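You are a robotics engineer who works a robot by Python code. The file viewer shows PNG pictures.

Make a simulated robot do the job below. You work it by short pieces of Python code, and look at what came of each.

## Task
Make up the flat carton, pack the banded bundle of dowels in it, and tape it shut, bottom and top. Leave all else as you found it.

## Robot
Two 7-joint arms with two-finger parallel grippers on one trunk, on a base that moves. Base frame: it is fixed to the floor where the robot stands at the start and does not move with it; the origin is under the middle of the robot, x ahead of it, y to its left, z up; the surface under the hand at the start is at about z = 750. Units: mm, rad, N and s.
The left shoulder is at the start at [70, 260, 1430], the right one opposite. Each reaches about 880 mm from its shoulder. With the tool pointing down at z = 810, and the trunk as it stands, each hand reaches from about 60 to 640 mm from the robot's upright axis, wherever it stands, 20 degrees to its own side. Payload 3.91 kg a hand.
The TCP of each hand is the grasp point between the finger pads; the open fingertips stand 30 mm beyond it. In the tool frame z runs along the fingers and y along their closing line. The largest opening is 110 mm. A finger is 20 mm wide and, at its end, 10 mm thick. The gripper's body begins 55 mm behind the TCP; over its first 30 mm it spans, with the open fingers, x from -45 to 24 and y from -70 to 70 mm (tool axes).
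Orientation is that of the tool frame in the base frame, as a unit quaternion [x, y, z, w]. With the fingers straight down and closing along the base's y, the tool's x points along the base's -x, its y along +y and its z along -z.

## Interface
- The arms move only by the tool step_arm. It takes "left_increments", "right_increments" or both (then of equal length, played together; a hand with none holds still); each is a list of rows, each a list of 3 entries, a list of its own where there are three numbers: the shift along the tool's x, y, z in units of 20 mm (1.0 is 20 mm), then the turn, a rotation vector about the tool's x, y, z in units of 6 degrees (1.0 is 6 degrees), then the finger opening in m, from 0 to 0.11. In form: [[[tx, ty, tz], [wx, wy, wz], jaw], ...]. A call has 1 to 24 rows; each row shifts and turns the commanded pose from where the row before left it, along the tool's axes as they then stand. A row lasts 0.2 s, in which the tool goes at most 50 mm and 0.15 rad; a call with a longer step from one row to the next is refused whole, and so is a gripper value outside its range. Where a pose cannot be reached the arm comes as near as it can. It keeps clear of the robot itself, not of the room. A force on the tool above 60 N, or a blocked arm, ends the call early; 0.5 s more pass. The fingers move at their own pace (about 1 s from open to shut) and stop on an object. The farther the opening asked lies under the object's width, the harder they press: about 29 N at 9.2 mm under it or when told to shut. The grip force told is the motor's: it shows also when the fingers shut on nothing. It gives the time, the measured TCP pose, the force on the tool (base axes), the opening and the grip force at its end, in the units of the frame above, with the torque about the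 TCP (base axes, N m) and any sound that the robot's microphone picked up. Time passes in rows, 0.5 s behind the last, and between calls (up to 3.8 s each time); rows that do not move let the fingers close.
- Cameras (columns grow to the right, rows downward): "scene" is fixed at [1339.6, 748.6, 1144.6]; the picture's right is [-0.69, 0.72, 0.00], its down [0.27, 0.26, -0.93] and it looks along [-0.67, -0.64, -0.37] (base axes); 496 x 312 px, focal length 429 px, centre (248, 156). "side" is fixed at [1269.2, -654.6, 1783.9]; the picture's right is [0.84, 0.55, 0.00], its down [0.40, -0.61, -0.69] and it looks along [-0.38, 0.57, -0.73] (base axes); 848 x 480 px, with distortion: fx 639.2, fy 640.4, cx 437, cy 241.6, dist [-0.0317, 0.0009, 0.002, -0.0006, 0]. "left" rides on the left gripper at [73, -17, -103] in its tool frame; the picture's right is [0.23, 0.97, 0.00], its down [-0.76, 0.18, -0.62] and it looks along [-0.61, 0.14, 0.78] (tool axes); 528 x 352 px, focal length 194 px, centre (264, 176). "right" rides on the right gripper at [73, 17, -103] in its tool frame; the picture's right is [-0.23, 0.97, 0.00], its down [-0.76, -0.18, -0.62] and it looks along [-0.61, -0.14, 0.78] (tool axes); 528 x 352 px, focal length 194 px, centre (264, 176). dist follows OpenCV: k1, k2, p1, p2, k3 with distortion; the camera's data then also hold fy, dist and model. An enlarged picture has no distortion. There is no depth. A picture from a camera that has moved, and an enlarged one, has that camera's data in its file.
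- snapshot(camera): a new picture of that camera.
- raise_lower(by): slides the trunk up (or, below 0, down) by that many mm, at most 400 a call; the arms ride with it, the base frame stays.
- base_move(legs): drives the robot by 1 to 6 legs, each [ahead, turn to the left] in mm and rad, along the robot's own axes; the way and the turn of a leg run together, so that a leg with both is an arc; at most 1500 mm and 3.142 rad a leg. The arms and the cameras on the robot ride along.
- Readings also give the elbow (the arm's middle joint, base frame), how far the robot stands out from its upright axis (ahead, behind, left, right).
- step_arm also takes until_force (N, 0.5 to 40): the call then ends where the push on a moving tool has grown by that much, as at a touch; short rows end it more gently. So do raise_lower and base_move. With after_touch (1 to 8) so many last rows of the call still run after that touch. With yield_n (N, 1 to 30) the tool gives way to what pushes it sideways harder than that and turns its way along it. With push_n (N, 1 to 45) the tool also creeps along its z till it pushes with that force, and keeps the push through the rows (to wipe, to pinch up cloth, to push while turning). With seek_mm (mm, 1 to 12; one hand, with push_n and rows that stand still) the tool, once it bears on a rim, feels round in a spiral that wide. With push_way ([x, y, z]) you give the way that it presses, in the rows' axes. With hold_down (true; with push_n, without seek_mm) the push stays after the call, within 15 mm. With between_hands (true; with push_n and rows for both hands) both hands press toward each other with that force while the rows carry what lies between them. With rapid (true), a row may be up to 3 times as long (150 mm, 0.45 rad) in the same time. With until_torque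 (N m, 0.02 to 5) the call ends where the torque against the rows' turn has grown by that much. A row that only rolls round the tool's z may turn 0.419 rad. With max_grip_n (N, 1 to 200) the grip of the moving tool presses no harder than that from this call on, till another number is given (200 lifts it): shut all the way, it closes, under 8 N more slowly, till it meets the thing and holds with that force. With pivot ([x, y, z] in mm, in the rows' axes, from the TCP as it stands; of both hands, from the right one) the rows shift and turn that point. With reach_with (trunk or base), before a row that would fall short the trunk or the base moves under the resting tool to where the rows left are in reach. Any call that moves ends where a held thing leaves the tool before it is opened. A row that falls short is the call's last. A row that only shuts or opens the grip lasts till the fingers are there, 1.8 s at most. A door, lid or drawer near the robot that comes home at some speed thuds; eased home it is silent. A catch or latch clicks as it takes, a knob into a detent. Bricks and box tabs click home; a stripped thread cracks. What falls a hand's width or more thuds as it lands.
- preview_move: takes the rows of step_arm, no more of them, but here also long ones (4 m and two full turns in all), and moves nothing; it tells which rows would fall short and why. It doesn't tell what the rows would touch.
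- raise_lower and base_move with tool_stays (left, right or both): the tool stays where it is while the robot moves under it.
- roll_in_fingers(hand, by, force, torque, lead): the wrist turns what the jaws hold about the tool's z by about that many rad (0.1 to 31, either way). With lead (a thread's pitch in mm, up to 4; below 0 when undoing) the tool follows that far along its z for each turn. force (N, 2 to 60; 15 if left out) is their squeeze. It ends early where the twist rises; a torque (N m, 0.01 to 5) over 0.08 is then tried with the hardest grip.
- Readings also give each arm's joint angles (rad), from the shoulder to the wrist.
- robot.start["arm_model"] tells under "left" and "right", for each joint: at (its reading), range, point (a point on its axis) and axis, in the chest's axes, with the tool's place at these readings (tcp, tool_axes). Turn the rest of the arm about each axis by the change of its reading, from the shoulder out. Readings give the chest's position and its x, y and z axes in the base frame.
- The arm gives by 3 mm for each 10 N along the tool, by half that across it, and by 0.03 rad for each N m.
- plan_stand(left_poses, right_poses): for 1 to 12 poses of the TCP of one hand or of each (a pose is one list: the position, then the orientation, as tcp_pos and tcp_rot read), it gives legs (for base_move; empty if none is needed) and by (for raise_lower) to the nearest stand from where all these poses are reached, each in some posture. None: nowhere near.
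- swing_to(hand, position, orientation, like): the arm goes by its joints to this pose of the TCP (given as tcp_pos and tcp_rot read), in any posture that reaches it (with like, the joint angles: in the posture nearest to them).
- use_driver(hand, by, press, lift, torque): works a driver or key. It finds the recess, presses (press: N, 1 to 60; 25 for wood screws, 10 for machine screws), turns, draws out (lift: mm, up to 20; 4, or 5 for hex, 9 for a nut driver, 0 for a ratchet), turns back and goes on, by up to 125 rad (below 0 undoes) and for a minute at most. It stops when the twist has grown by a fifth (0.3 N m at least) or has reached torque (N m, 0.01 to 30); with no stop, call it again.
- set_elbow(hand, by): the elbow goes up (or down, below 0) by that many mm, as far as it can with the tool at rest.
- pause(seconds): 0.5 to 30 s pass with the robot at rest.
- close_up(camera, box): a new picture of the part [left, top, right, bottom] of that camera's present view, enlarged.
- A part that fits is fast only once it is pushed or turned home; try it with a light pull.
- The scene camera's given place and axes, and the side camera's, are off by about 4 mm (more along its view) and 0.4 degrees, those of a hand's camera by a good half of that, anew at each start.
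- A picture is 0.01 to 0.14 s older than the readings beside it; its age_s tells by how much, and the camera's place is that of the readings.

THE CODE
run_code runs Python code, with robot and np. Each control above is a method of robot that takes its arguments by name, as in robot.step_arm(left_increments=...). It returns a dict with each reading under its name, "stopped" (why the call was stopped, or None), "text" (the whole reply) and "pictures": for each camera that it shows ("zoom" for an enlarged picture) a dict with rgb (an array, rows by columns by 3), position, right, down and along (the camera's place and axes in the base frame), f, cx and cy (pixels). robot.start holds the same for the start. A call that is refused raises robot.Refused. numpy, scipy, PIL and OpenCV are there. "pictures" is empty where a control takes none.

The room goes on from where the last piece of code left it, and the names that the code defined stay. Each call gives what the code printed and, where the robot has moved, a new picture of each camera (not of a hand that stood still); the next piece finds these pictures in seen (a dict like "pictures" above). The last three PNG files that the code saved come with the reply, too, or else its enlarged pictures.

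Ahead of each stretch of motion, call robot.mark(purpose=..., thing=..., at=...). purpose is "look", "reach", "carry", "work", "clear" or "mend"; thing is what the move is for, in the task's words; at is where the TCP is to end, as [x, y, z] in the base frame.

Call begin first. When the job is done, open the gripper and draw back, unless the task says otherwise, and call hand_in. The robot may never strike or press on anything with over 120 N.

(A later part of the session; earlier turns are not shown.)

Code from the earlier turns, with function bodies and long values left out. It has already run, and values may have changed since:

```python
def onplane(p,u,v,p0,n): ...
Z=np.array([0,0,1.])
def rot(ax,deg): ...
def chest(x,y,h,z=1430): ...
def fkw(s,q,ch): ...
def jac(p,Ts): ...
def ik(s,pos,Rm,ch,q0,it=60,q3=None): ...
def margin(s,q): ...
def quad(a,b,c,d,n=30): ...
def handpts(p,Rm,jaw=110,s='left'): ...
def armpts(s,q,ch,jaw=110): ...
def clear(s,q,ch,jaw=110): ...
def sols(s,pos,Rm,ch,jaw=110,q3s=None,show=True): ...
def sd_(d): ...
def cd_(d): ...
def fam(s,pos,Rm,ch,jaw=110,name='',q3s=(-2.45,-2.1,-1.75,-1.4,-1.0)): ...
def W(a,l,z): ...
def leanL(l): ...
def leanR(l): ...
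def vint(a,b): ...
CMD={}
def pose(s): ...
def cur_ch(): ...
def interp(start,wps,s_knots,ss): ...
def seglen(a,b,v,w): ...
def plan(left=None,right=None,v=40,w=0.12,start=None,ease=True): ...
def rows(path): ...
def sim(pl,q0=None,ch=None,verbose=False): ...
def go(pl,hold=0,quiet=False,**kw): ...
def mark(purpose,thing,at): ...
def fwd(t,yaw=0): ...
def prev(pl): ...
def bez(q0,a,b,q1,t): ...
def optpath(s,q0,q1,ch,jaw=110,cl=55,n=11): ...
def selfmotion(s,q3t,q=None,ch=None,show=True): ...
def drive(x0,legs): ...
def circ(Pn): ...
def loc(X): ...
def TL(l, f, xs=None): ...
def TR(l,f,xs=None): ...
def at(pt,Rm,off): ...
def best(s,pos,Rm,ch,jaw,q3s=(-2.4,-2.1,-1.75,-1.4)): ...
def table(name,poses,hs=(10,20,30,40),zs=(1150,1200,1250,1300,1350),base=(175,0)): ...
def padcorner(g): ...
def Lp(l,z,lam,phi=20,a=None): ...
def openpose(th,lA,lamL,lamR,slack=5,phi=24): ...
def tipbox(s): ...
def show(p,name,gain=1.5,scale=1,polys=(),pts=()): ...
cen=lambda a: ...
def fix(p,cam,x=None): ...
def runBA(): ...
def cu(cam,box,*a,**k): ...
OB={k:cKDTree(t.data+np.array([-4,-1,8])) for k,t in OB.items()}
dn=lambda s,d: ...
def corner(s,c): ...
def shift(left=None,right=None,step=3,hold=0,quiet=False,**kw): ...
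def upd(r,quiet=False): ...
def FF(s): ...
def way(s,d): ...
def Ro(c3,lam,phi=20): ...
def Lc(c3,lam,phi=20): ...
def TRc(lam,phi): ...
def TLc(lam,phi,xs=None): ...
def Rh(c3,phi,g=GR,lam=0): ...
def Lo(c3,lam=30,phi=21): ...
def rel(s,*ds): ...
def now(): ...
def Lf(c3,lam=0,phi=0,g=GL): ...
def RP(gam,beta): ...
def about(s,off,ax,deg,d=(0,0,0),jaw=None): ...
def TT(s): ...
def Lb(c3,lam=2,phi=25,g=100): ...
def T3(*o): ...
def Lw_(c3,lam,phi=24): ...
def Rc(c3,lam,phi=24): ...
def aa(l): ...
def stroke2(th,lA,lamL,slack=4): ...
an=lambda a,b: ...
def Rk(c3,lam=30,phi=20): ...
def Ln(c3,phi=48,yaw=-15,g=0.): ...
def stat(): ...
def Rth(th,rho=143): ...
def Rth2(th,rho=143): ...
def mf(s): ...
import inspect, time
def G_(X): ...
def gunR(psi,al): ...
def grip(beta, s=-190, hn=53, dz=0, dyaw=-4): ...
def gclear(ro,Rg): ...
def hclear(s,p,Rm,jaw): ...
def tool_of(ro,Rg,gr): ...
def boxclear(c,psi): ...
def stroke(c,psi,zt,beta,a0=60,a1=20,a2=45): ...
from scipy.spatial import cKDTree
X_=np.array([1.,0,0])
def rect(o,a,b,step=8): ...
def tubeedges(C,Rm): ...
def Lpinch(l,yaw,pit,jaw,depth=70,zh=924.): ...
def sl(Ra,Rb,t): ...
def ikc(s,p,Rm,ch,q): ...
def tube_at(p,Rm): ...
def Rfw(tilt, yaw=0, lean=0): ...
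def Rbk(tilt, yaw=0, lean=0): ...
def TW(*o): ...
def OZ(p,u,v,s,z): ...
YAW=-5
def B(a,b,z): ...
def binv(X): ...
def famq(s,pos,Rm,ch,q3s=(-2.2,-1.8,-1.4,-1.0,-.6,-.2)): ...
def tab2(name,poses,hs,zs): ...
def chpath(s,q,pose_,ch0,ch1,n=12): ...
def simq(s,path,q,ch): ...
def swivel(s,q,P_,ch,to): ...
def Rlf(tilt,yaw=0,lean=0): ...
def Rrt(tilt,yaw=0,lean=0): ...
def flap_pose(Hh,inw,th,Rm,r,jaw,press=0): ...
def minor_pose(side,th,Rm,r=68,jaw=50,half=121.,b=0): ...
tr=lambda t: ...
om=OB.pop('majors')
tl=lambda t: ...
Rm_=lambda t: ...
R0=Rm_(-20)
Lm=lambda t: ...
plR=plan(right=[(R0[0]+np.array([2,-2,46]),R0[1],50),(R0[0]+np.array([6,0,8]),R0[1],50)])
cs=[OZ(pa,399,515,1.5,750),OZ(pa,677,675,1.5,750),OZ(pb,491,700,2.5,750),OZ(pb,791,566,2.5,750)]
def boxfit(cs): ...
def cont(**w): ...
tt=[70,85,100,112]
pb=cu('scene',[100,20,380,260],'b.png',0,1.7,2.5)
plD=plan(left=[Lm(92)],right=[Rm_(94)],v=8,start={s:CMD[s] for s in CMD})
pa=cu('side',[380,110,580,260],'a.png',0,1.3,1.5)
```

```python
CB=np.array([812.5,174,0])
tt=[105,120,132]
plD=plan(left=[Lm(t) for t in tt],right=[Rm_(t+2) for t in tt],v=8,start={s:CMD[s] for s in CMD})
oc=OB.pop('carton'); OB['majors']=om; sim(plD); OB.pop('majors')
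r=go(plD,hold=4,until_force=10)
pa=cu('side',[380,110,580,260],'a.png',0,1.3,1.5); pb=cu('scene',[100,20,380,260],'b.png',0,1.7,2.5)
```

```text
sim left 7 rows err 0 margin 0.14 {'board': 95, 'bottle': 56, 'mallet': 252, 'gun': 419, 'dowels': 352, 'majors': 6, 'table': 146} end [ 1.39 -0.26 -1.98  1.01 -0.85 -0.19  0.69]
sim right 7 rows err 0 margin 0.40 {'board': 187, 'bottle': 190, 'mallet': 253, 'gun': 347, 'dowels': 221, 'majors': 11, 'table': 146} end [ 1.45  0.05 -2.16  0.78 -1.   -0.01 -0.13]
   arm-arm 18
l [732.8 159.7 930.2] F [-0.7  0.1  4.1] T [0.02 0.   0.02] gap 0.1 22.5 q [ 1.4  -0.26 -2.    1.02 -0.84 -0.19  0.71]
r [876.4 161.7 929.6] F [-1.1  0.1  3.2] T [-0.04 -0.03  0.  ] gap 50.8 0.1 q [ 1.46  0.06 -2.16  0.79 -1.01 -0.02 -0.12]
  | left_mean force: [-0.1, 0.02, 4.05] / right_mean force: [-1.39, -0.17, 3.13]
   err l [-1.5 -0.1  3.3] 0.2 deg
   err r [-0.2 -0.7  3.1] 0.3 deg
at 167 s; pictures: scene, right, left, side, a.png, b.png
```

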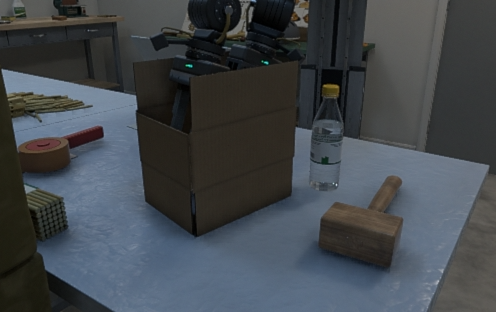

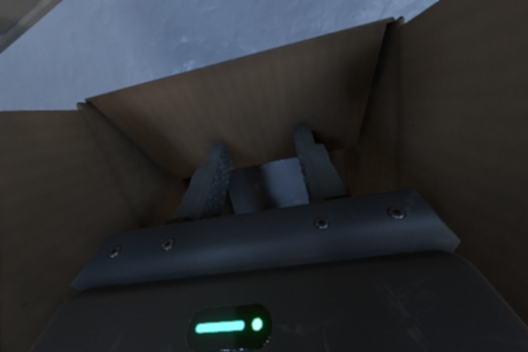

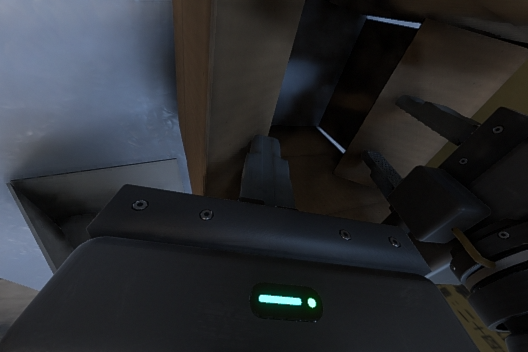

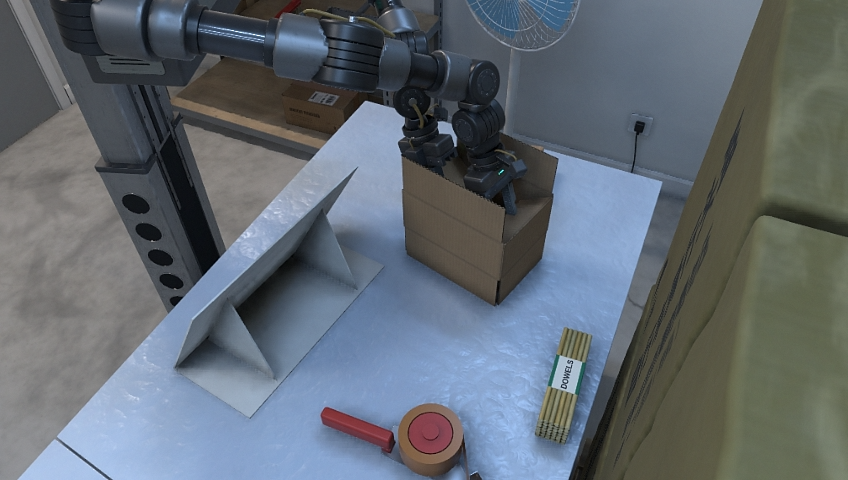

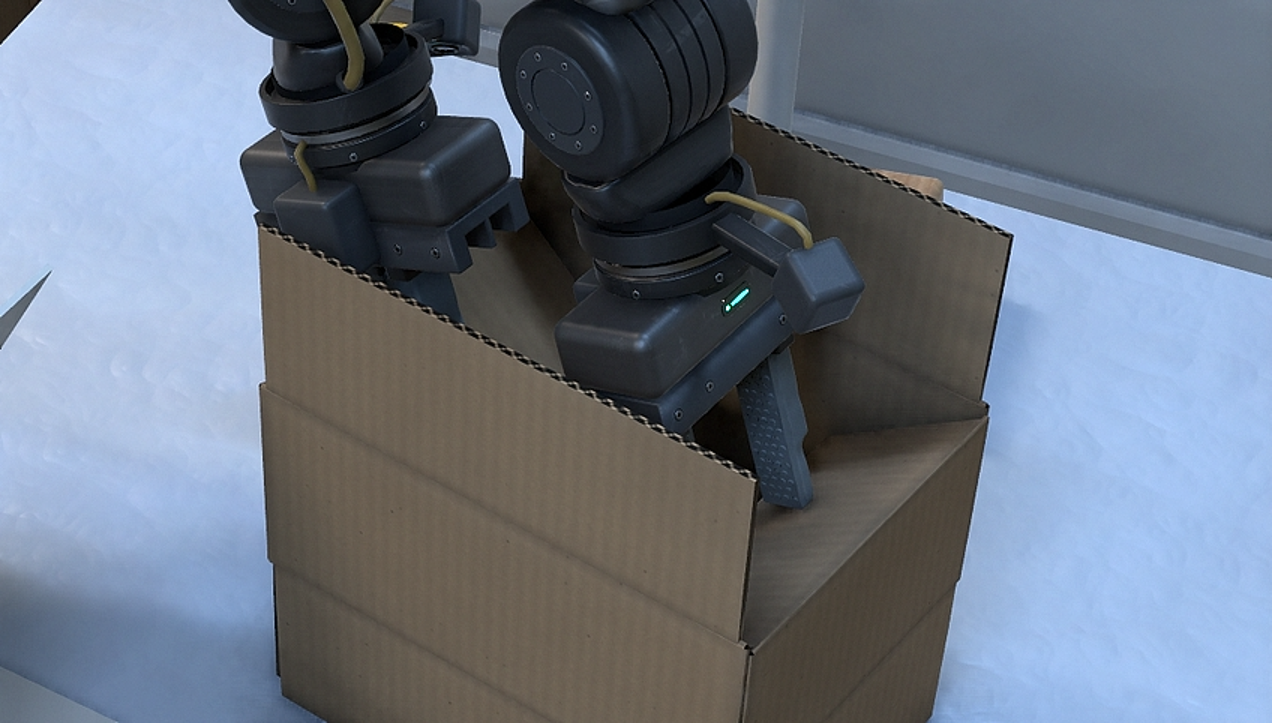

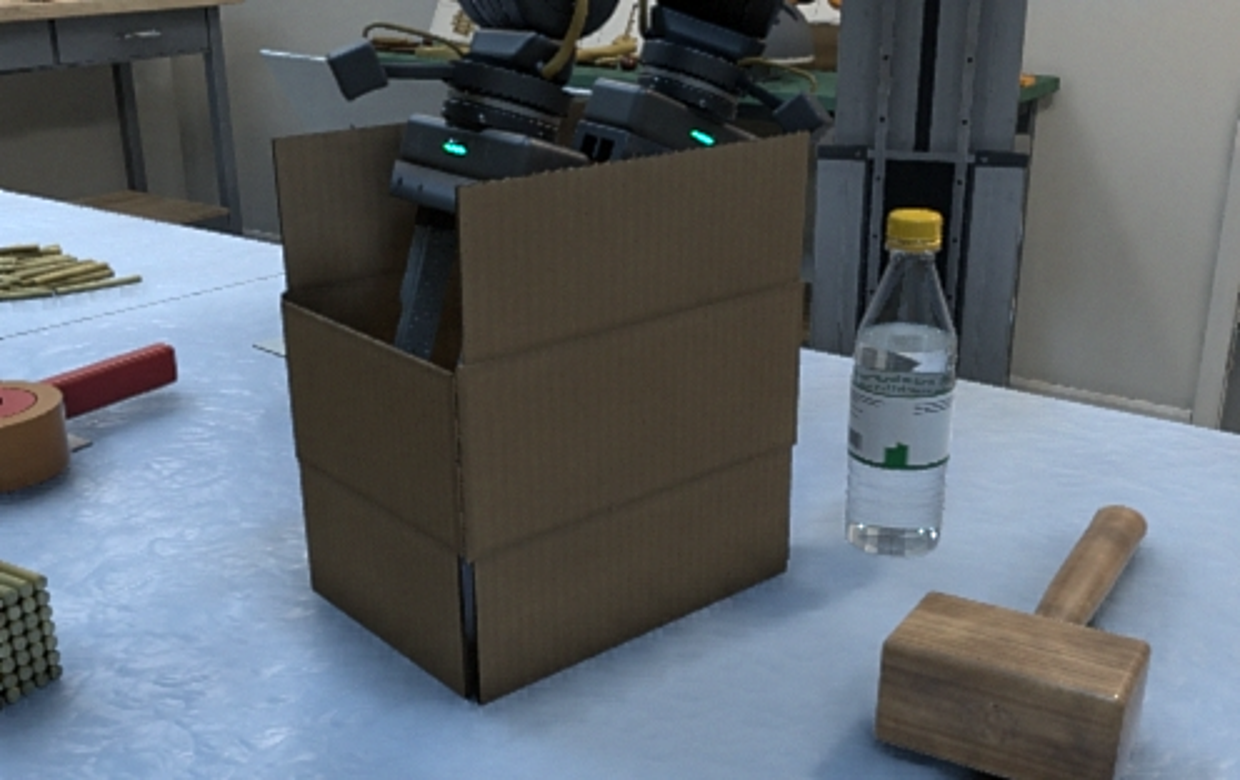

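```python
cs=[OZ(pa,282,694,1.5,750),OZ(pb,312,592,2.5,750),OZ(pb,481,703,2.5,750),OZ(pb,787,570,2.5,750)]; print(cs)
print(TW((pa,750,652,1.5),(pb,283,296,2.5)),TW((pa,988,408,1.5),(pb,458,370,2.5)),OZ(pa,259,383,1.5,936),TW((pa,1012,236,1.5),(pb,459,187,2.5)),TW((pa,755,481,1.5),(pb,273,140,2.5)))
CB=np.array([820.,173.5,0]); YAW=-4; g_=rot(Z,YAW)@X_; u_=np.cross(Z,g_); ZM=937.
def major_pose(side,th,Rm,a,r,jaw,press=0): return flap_pose(B(a,side*85.5,ZM),-side*u_,th,Rm,r,jaw,press)
RHL=Rfw(38,YAW-48)
def setcart(): OB['carton']=cKDTree(np.vstack([rect(B(-117,sy*85,750),g_*234,Z*272) for sy in (-1,1)]))
setcart()
pL,RL=pose('left'); pR,RR=pose('right')
LM=lambda t: major_pose(1,t,RHL,-15,72,32)
for nm,RHR in (('camera up',Rfw(48,YAW+85)),('camera down',Rrt(10,YAW,40))):
    print('==',nm)
    RM=lambda t: major_pose(-1,t,RHR,-25,56,60)
    L0=LM(-14); R0=RM(-18)
    wl=[(Lm(92)[0],RL,0),(pL+np.array([0,5,95]),sl(RL,RHL,.1),8),(np.array([742,200,1072.]),sl(RL,RHL,.4),20),(L0[0]+np.array([-3,-3,48]),sl(RL,RHL,.9),32),L0]
    wr=[(Rm_(92)[0],RR,50),(pR+np.array([-18,0,100]),RR,50),(np.array([850,125,1078.]),sl(RR,RHR,.25),52),(R0[0]+np.array([8,0,66]),sl(RR,RHR,.8),60),R0]
    plE=plan(left=wl,right=wr,start=dict(CMD)); qE=sim(plE)
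    oc=OB.pop('carton')
    tt=[0,15,30,45,60,75,90]
    plF=plan(left=[LM(t) for t in tt]+[(LM(90)[0]-u_*33,RHL,32)],right=[RM(t) for t in tt]+[RM(90)],v=12,start={'left':L0,'right':R0}); qF=sim(plF,q0=qE)
    OB['carton']=oc
```

```text
[array([692.6,  97.1, 750. ]), array([931.1,  78.8, 750. ]), array([941.3, 249.9, 750. ]), array([707.2, 269.3, 750. ])]
(array([931.8,  78.3, 935.6]), [0.7, 0.7]) (array([947. , 251.8, 935.9]), [0.1, 0.1]) [687.3  99.6 936. ] (array([ 943.5,  254.8, 1022.7]), [0.0, 0.0]) (array([ 927.4,   77.7, 1022.3]), [0.4, 0.4])
== camera up
sim left 23 rows err 0 margin 0.13 {'board': 99, 'bottle': 76, 'mallet': 205, 'gun': 420, 'dowels': 351, 'carton': 13, 'table': 168} end [ 1.51 -0.06 -2.22  0.66 -0.34  0.69 -1.71]
sim right 23 rows err 0 margin 0.29 {'board': 80, 'bottle': 199, 'mallet': 259, 'gun': 312, 'dowels': 233, 'carton': 13, 'table': 167} end [ 1.53  0.96 -2.17  1.84 -0.12 -0.06 -1.76]
   arm-arm 20
sim left 14 rows err 0 margin 0.22 {'board': 164, 'bottle': 97, 'mallet': 212, 'gun': 424, 'dowels': 315, 'table': 190} end [ 1.43 -0.18 -2.17  0.76 -0.36  0.45 -1.65]
sim right 14 rows err 0 margin 0.40 {'board': 81, 'bottle': 174, 'mallet': 294, 'gun': 317, 'dowels': 289, 'table': 190} end [ 1.44  0.75 -2.13  1.67 -0.08 -0.09 -1.7 ]
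   arm-arm 29
== camera down
sim left 23 rows err 0 margin 0.13 {'board': 100, 'bottle': 76, 'mallet': 205, 'gun': 420, 'dowels': 351, 'carton': 13, 'table': 168} end [ 1.51 -0.06 -2.22  0.66 -0.34  0.69 -1.71]
sim right 23 rows err 0 margin 0.24 {'board': 74, 'bottle': 199, 'mallet': 259, 'gun': 304, 'dowels': 233, 'carton': 13, 'table': 167} end [ 1.21  0.97 -1.58  1.87 -0.59 -0.26  1.17]
   arm-arm 20
sim left 14 rows err 0 margin 0.22 {'board': 164, 'bottle': 97, 'mallet': 212, 'gun': 424, 'dowels': 315, 'table': 190} end [ 1.43 -0.18 -2.17  0.76 -0.36  0.45 -1.65]
sim right 14 rows err 0 margin 0.65 {'board': 75, 'bottle': 173, 'mallet': 293, 'gun': 309, 'dowels': 296, 'table': 191} end [ 1.2   0.77 -1.59  1.7  -0.57 -0.29  1.18]
   arm-arm 29
at 167 s; pictures: none, as the robot has not moved
```

```python
CB=np.array([817.,175.5,0]); YAW=-5; g_=rot(Z,YAW)@X_; u_=np.cross(Z,g_); setcart()
RHL=Rbk(36,YAW-50); RHR=Rrt(0,YAW,42)
LM=lambda t: major_pose(1,t,RHL,-12,72,32); RM=lambda t: major_pose(-1,t,RHR,-25,56,60)
L0=LM(-14); R0=RM(-18)
wl=[(CMD['left'][0]+np.array([2,0,38]),RL,0),(pL+np.array([0,5,95]),sl(RL,RHL,.1),8),(np.array([742,200,1072.]),sl(RL,RHL,.4),20),(L0[0]+np.array([-3,-3,50]),sl(RL,RHL,.9),32),L0]
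wr=[(CMD['right'][0]+np.array([-15,0,38]),RR,50),(pR+np.array([-18,0,100]),RR,50),(np.array([850,125,1080.]),sl(RR,RHR,.25),52),(R0[0]+np.array([8,0,68]),sl(RR,RHR,.8),60),R0]
plE=plan(left=wl,right=wr,start=dict(CMD)); qE=sim(plE)
oc=OB.pop('carton')
tt=[0,15,30,45,60,75,90]
plF=plan(left=[LM(t) for t in tt]+[(LM(90)[0]-u_*33,RHL,32)],right=[RM(t) for t in tt]+[RM(90)],v=12,start={'left':L0,'right':R0}); qF=sim(plF,q0=qE)
OB['carton']=oc
def okprev(pl):
    N=len(next(iter(pl.values())))-1
    idx=np.unique(np.linspace(0,N,min(N,24)+1).round().astype(int))
    t=robot.preview_move(**{s+'_increments':rows([p[i] for i in idx]) for s,p in pl.items()})['text']; print('preview:',t); return 'every row is in reach' in t
okprev(plE)
```

```text
sim left 19 rows err 0 margin 0.15 {'board': 97, 'bottle': 71, 'mallet': 206, 'gun': 424, 'dowels': 357, 'carton': 15, 'table': 167} end [ 1.43 -0.21 -2.15  0.25 -0.63  0.89  1.11]
sim right 19 rows err 0 margin 0.22 {'board': 85, 'bottle': 194, 'mallet': 257, 'gun': 308, 'dowels': 238, 'carton': 10, 'table': 166} end [ 1.19  0.97 -1.5   1.8  -0.65 -0.08  1.26]
   arm-arm 18
sim left 14 rows err 0 margin 0.02 {'board': 168, 'bottle': 58, 'mallet': 205, 'gun': 426, 'dowels': 315, 'table': 190} end [ 1.31 -0.38 -1.75  0.18 -0.88  0.5   0.81]
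sim right 14 rows err 0 margin 0.72 {'board': 86, 'bottle': 169, 'mallet': 290, 'gun': 311, 'dowels': 293, 'table': 190} end [ 1.16  0.76 -1.52  1.61 -0.61 -0.11  1.24]
   arm-arm 31
preview: every row is in reach
at 167 s; pictures: scene, side
```

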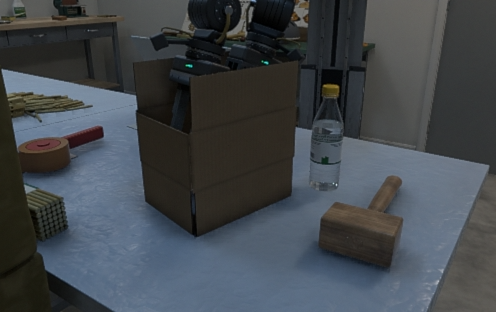

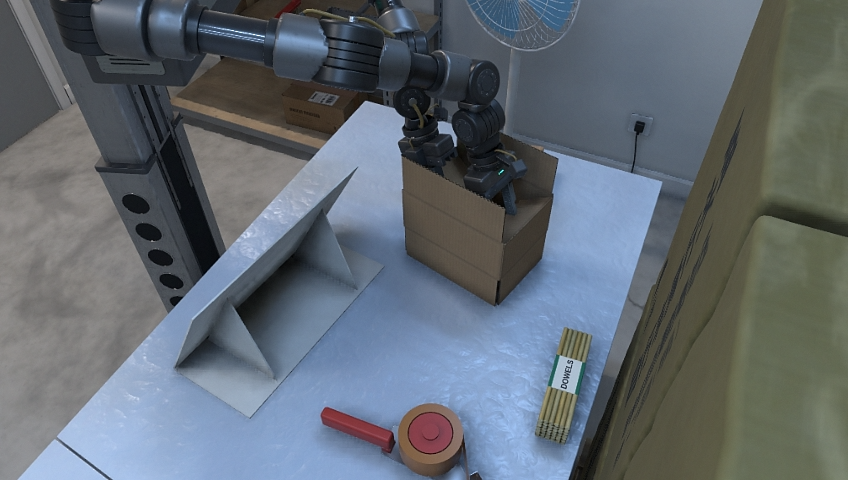

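```python
mark('reach','carton long flaps',R0[0])
wl1=[wl[0],wl[1],(np.array([742,205,1072.]),sl(RL,RHL,.45),20)]
wr1=[wr[0],wr[1],(np.array([848,150,1082.]),sl(RR,RHR,.15),52)]
plE=plan(left=wl1,right=wr1,start=dict(CMD)); sim(plE)
r=go(plE)
r=robot.base_move(legs=[[0,np.radians(-9)]],tool_stays='left'); upd(r)
c_,C_=cur_ch(); print(c_,np.degrees(np.arctan2(C_[1,0],C_[0,0]))); now()
pa=cu('side',[380,110,580,310],'a.png',0,1.3,1.5); pb=cu('scene',[100,20,380,260],'b.png',0,1.7,2.5)
```

```text
sim left 7 rows err 0 margin 0.15 {'board': 97, 'bottle': 70, 'mallet': 260, 'gun': 423, 'dowels': 356, 'carton': 15, 'table': 165} end [ 1.58 -0.05 -1.71  1.17 -1.02  0.04  0.95]
sim right 7 rows err 0 margin 0.21 {'board': 191, 'bottle': 194, 'mallet': 257, 'gun': 355, 'dowels': 237, 'carton': 10, 'table': 164} end [ 1.72  0.26 -1.93  1.19 -1.26  0.04  0.19]
   arm-arm 18
l [ 743.2  204.8 1070. ] F [-0.6  0.1  0.3] T [ 0.03 -0.01  0.02] gap 21.4 0.1 q [ 1.57 -0.05 -1.7   1.17 -1.02  0.03  0.95]
r [ 847.1  150.9 1081.8] F [-0.4  0.2  0.1] T [-0.02  0.    0.  ] gap 51.0 0.0 q [ 1.74  0.26 -1.97  1.21 -1.23  0.06  0.22]
   err l [ 1.2 -0.2 -2. ] 0.1 deg
   err r [-0.9  0.9 -0.2] 0.2 deg
l [ 741.9  205.6 1069.6] F [-0.8  0.7  0.1] T [-0.01  0.01  0.02] gap 21.4 0.0 q [ 1.57  0.19 -1.68  1.41 -1.03 -0.07  1.08]
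r [ 861.5   46.1 1082.6] F [ 0.3 -0.6 -0.6] T [-0.02 -0.03  0.01] gap 51.0 0.2 q [ 1.74  0.26 -1.96  1.21 -1.23  0.06  0.22]
[ 168.7   -1.9 1344.5] 20.114785840741742
{'left': {'board': 178, 'bottle': 140, 'mallet': 304, 'gun': 506, 'dowels': 416, 'carton': 57, 'table': 287}, 'right': {'board': 208, 'bottle': 319, 'mallet': 424, 'gun': 343, 'dowels': 313, 'carton': 34, 'table': 298}}
at 171 s; pictures: scene, right, left, side, a.png, b.png
```

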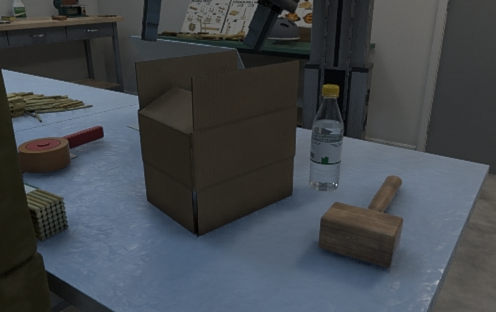

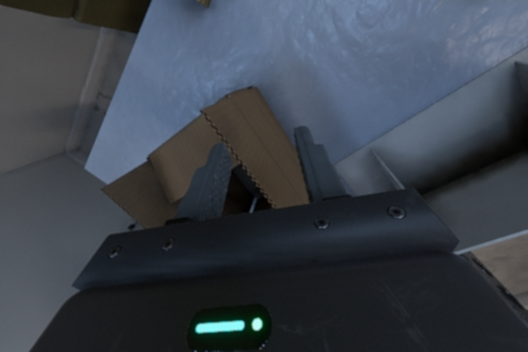

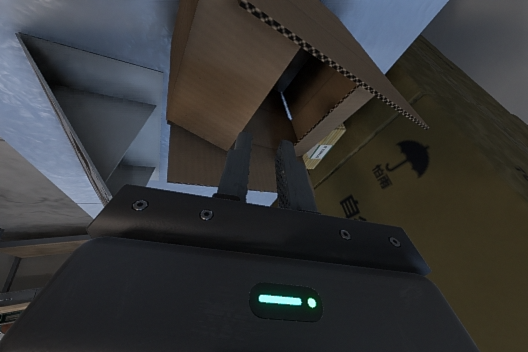

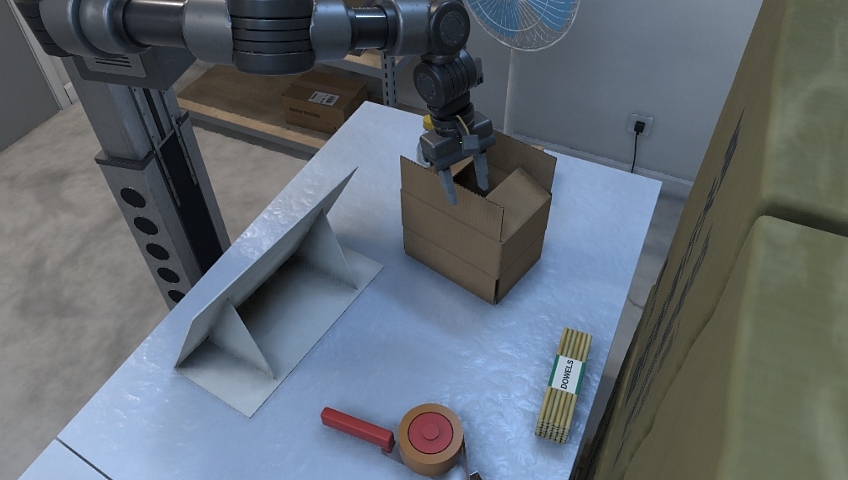

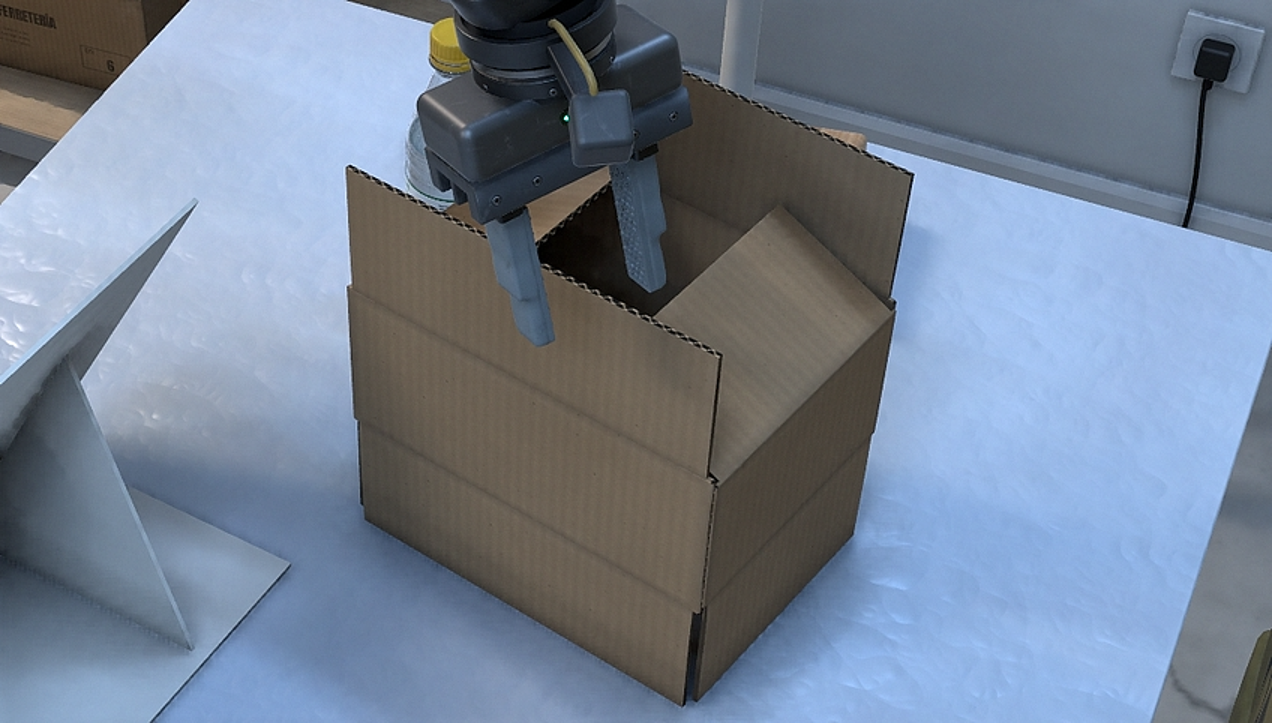

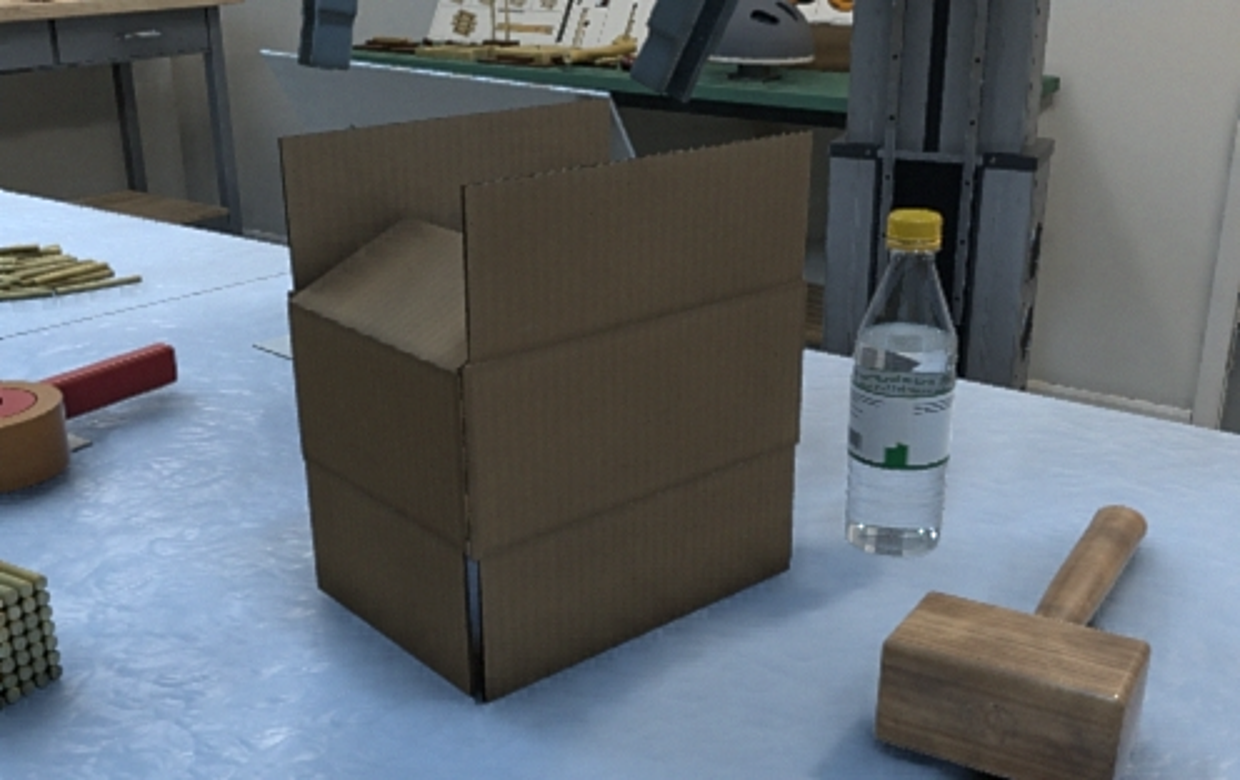

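```python
cs=[OZ(pa,365,519,1.5,750),OZ(pa,684,706,1.5,750),OZ(pb,485,702,2.5,750),OZ(pb,789,568,2.5,750)]; c=boxfit(cs)
hFR=TW((pa,718,483,1.5),(pb,289,296,2.5))[0]; hFL=TW((pa,896,305,1.5),(pb,464,369,2.5))[0]; hNR=OZ(pa,347,287,1.5,936); print(hFR,hFL,hNR)
def setbox(hNR,hFR,hFL):
    global CB,YAW,g_,u_
    CB=(hNR+hFL)/2; CB[2]=0; a=hFR-hNR; b=hFL-hFR; YAW=np.degrees(np.arctan2(a[1],a[0])); g_=rot(Z,YAW)@X_; u_=np.cross(Z,g_)
    print('box',CB.round(1),'yaw %.1f'%YAW,'short yaw %.1f'%(np.degrees(np.arctan2(b[1],b[0]))-90),'L %.1f W %.1f'%(np.linalg.norm(a[:2]),np.linalg.norm(b[:2])))
setbox(hNR,hFR,hFL)
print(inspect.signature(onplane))
print('far minor tip L',binv(onplane(pa,780/1.5,206/1.5,B(0,82,0),u_)),'R',binv(onplane(pb,406/2.5,219/2.5,B(0,-82,0),u_)))
print('major tops',binv(TW((pa,913,174,1.5),(pb,464,186,2.5))[0]),binv(TW((pa,720,355,1.5),(pb,279,139,2.5))[0]))
pc=cu('side',[500,140,580,200],'a.png',0,1.5,1.2)
pd_=cu('left',[140,0,440,200],'b.png',0,1.6,2)
```

```text
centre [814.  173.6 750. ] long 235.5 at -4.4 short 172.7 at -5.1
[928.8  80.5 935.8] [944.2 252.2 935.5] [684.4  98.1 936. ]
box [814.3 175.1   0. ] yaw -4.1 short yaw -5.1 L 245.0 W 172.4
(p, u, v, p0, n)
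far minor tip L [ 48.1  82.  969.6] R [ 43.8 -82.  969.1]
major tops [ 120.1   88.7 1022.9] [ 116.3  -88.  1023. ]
at 171 s; pictures: a.png, b.png
```

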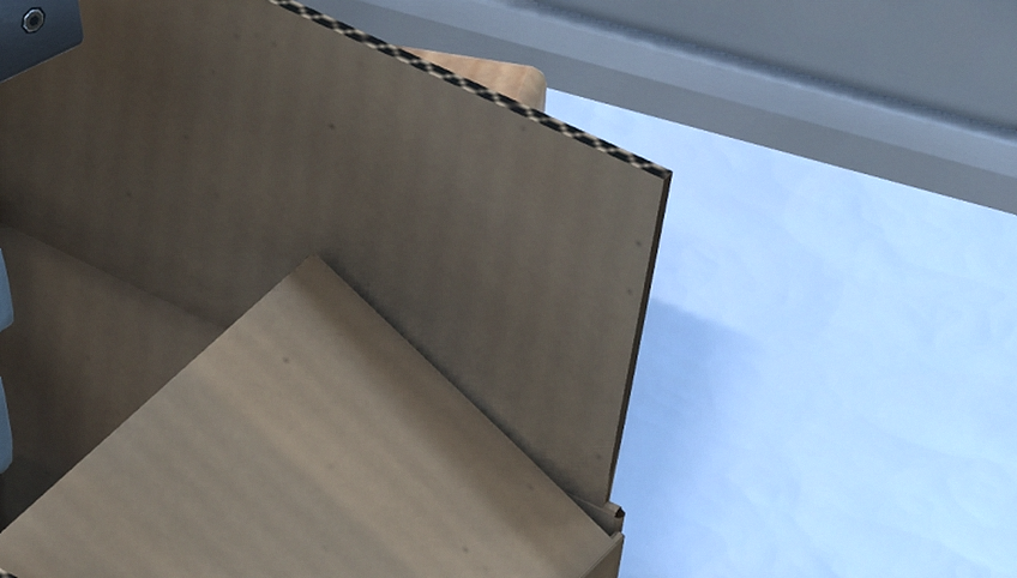

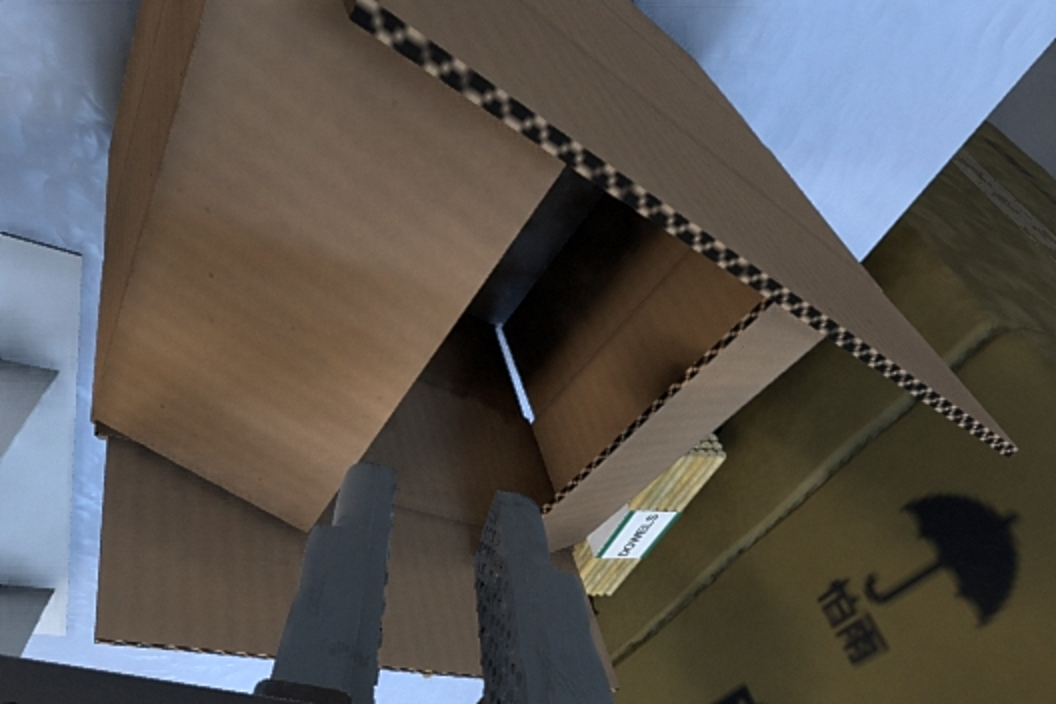

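```python
YAW=-4.4; g_=rot(Z,YAW)@X_; u_=np.cross(Z,g_); CB=np.array([814.2,174.3,0]); setcart()
RHL=Rbk(36,YAW-50); RHR=Rrt(0,YAW,42); RHM=Rrt(0,YAW,6)
rr=lambda t: np.interp(t,[-14,0,40,90],[82,79,66,64])
LM=lambda t: major_pose(1,t,RHL,4,rr(t),32)
L0=LM(-14); pL,RL=pose('left'); pR,RR=pose('right')
RMn=lambda z: (at(B(0,-38,z),RHM,[0,0,30]),RHM,108)
wl=[(np.array([765,250,1071.]),sl(RL,RHL,.5),28),(L0[0]+np.array([-3,-3,42]),sl(RL,RHL,.9),32),L0]
wr=[(np.array([832,95,1076.]),sl(RR,RHM,.6),85),(RMn(1030)[0],RHM,108),RMn(985)]
plE=plan(left=wl,right=wr); qE=sim(plE); okprev(plE)
qE2=sim(plan(right=[RMn(920)],start={'right':RMn(985)}),q0=qE); qE['right']=qE2['right']
OB['carton']=cKDTree(rect(B(-117,-85,750),g_*234,Z*272))
tt=[0,15,30,45,60,75,90]
plF=plan(left=[LM(t) for t in tt],v=12,start={'left':L0}); qF=sim(plF,q0=qE); setcart()
```

```text
sim left 13 rows err 0 margin 0.43 {'board': 178, 'bottle': 138, 'mallet': 217, 'gun': 505, 'dowels': 391, 'carton': 19, 'table': 248} end [ 1.44  0.16 -1.68  0.68 -0.9   0.44  0.92]
sim right 13 rows err 0 margin 0.08 {'board': 138, 'bottle': 175, 'mallet': 310, 'gun': 346, 'dowels': 278, 'carton': 18, 'table': 234} end [ 1.51  0.06 -1.73  0.85 -1.31  0.09  1.23]
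   arm-arm 106
preview: every row is in reach
sim right 3 rows err 0 margin 0.18 {'board': 134, 'bottle': 161, 'mallet': 277, 'gun': 353, 'dowels': 242, 'carton': 11, 'table': 169} end [ 1.41  0.02 -1.79  0.71 -1.21  0.1   1.16]
   arm-arm 112
sim left 11 rows err 0 margin 0.47 {'board': 209, 'bottle': 75, 'mallet': 200, 'gun': 453, 'dowels': 320, 'carton': 110, 'table': 190} end [ 1.32  0.07 -1.65  0.75 -0.81  0.26  0.99]
   arm-arm 49
at 171 s; pictures: scene, side
```

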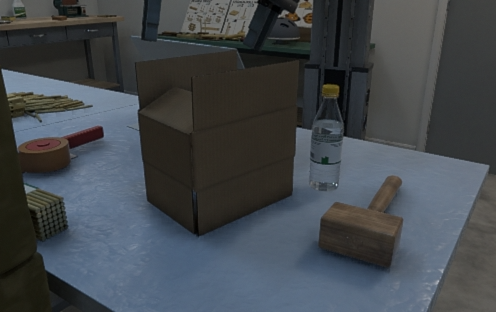

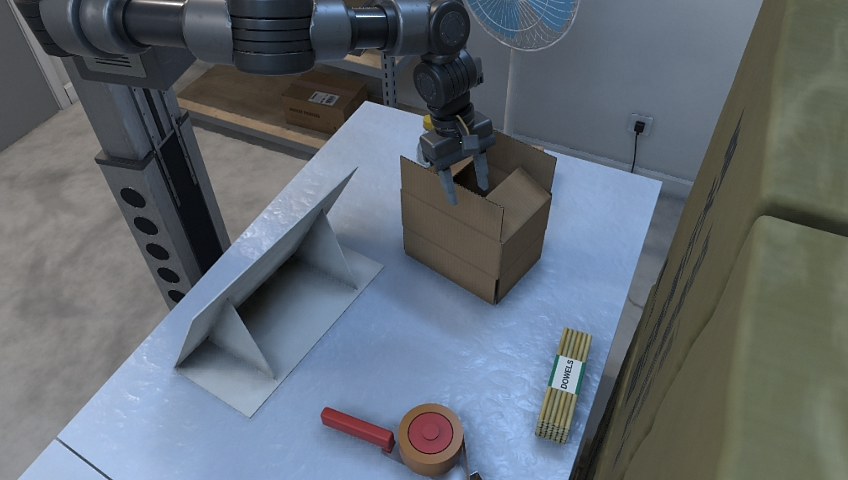

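```python
mark('reach','carton short flaps',RMn(922)[0])
r=go(plE)
mark('work','carton short flaps',RMn(922)[0])
r=go(plan(right=[RMn(922)],v=20),hold=2)
print(binv(pose('right')[0]+pose('right')[1]@np.array([0,0,30.])))
pa=cu('side',[380,110,580,310],'a.png',0,1.3,1.5); pb=cu('scene',[100,20,380,260],'b.png',0,1.7,2.5)
```

```text
l [ 816.2  316.5 1027.9] F [-0.1 -0.1  0.1] T [-0.01 -0.01 -0.03] gap 31.2 0.0 q [ 1.44  0.17 -1.66  0.7  -0.92  0.41  0.92]
r [ 810.8  132.3 1013.7] F [-0.1 -0.5  0.6] T [ 0.04  0.   -0.01] gap 106.1 0.1 q [ 1.57  0.06 -1.91  0.92 -1.19  0.24  1.34]
   err l [-1.5  0.8  1.2] 0.2 deg
   err r [-0.2 -1.  -1.1] 0.2 deg
l [ 816.   316.5 1027.8] F [ 0.1 -0.3  0.3] T [ 0.   -0.02 -0.01] gap 31.2 0.0 q [ 1.44  0.17 -1.66  0.71 -0.92  0.41  0.92]
r [811.9 134.3 951.4] F [-0.7 -0.6  3.8] T [-0.04 -0.01 -0.04] gap 106.7 0.6 q [ 1.46  0.01 -1.96  0.78 -1.11  0.22  1.28]
  | left_mean force: [0.02, -0.38, -0.4] / right_mean force: [-0.49, -1.3, 4.66]
   err r [ 0.9  1.  -0.4] 0.3 deg
[  0.9 -37.  921.6]
at 176 s; pictures: scene, right, left, side, a.png, b.png
```

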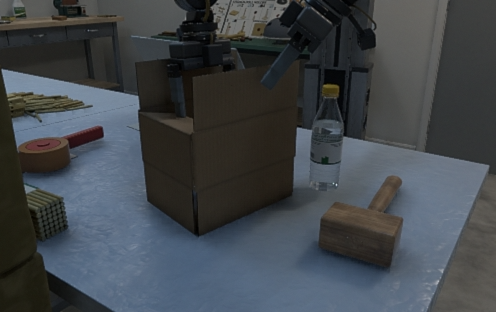

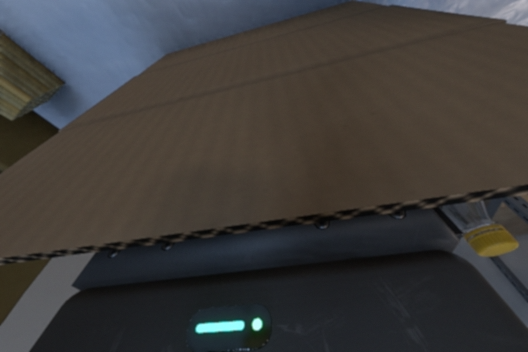

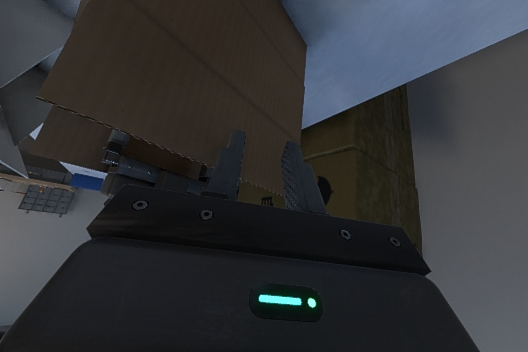

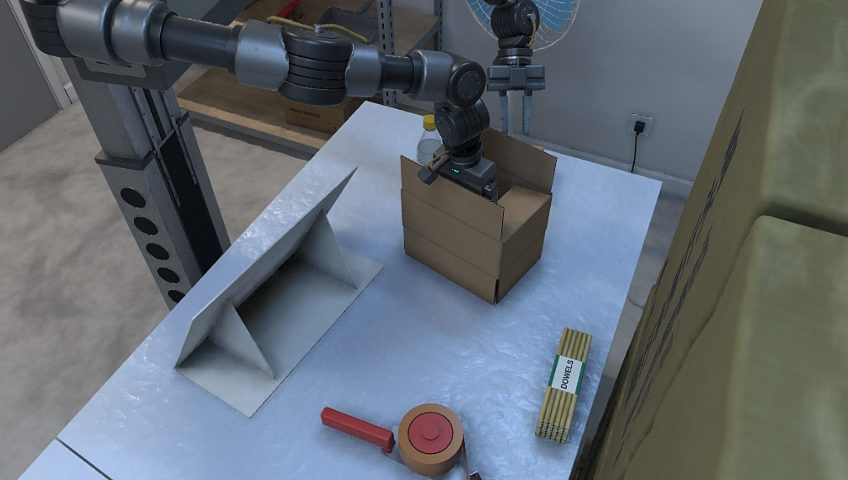

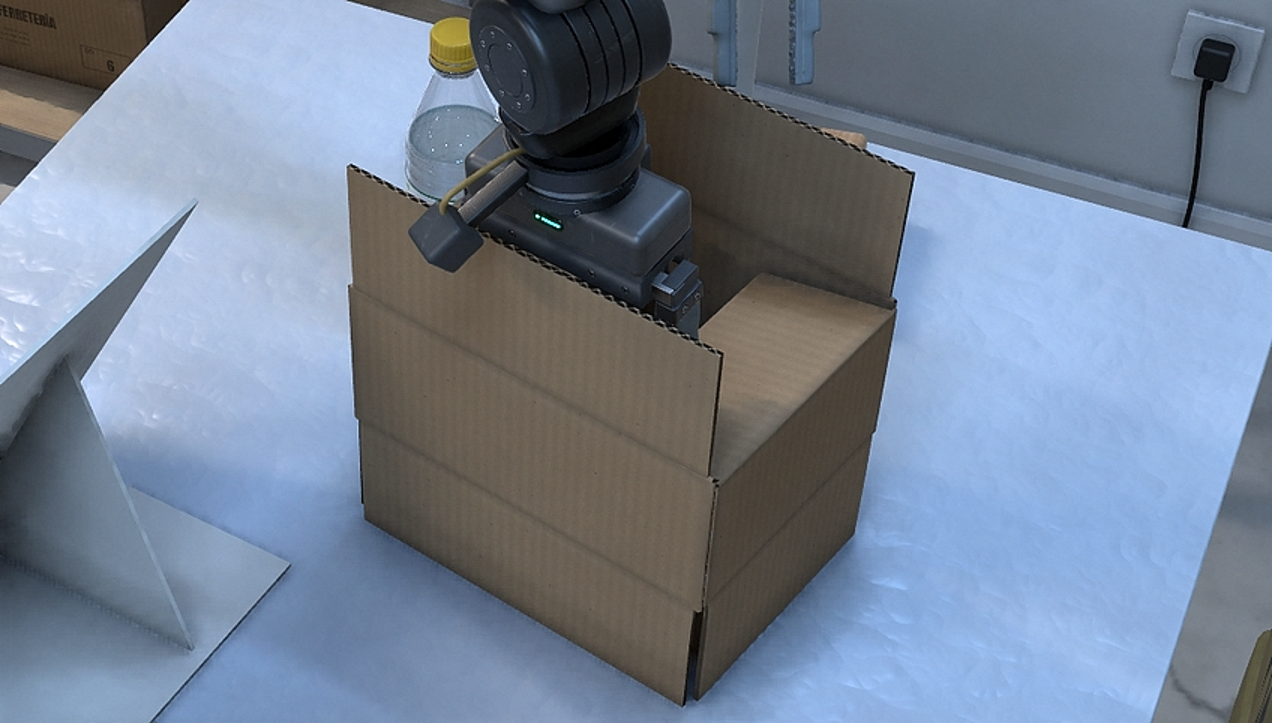

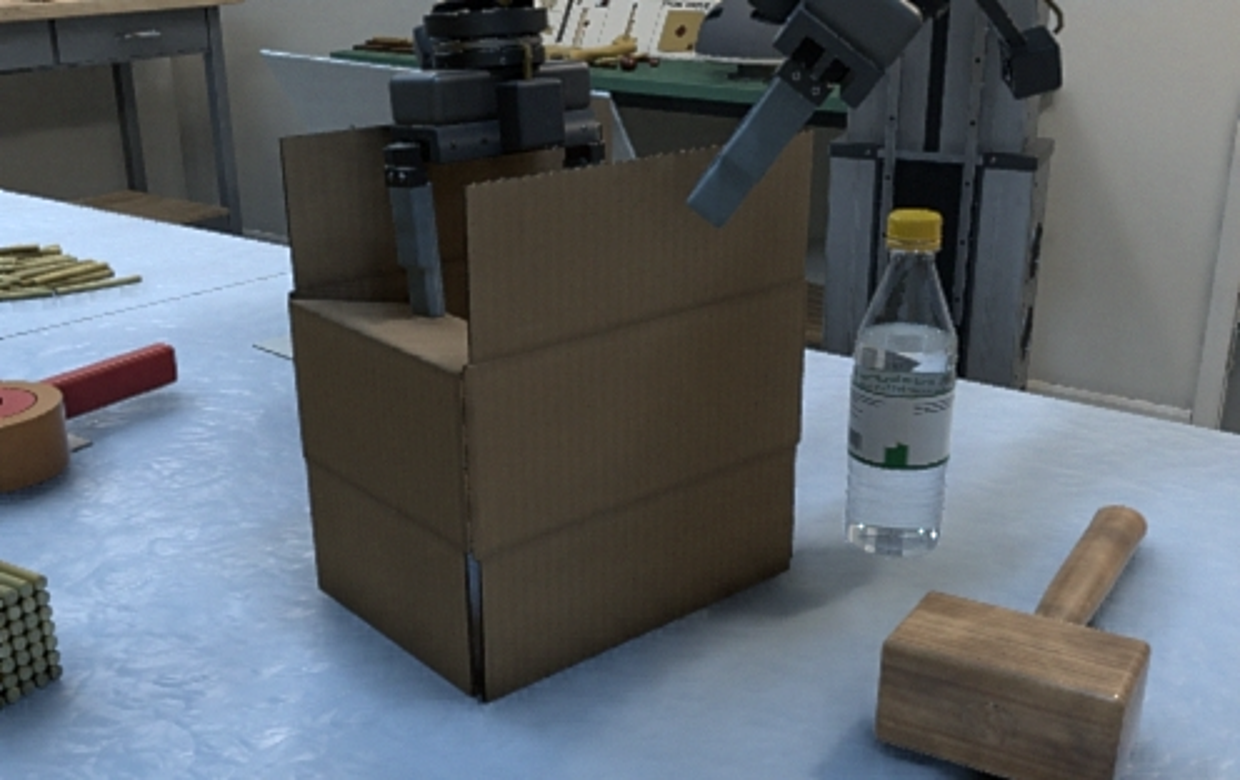

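```python
rr=lambda t: np.interp(t,[-14,0,35,90],[82,79,69,70])
mark('work','carton long flaps',LM(90)[0])
r=go(plan(left=[LM(t) for t in [0,15,30,45,55]],v=10),hold=2)
pa=cu('side',[380,110,580,310],'a.png',0,1.3,1.5); pb=cu('scene',[100,20,380,260],'b.png',0,1.7,2.5)
```

```text
l [ 812.3  243.  1003.4] F [1.5 1.2 7.3] T [-0.17  0.12  0.  ] gap 31.1 0.1 q [ 1.37  0.11 -1.6   0.8  -0.87  0.26  0.99]
r [810.9 133.2 952.8] F [ 0.  -1.3  3.5] T [-0.07 -0.03 -0.01] gap 105.7 0.2 q [ 1.46  0.01 -1.96  0.78 -1.11  0.22  1.28]
  | left_mean force: [1.37, 0.88, 7.65] / right_mean force: [0.22, -2.31, 3.71]
   err l [0.2 0.9 4.9] 0.5 deg
at 179 s; pictures: scene, left, side, a.png, b.png
```

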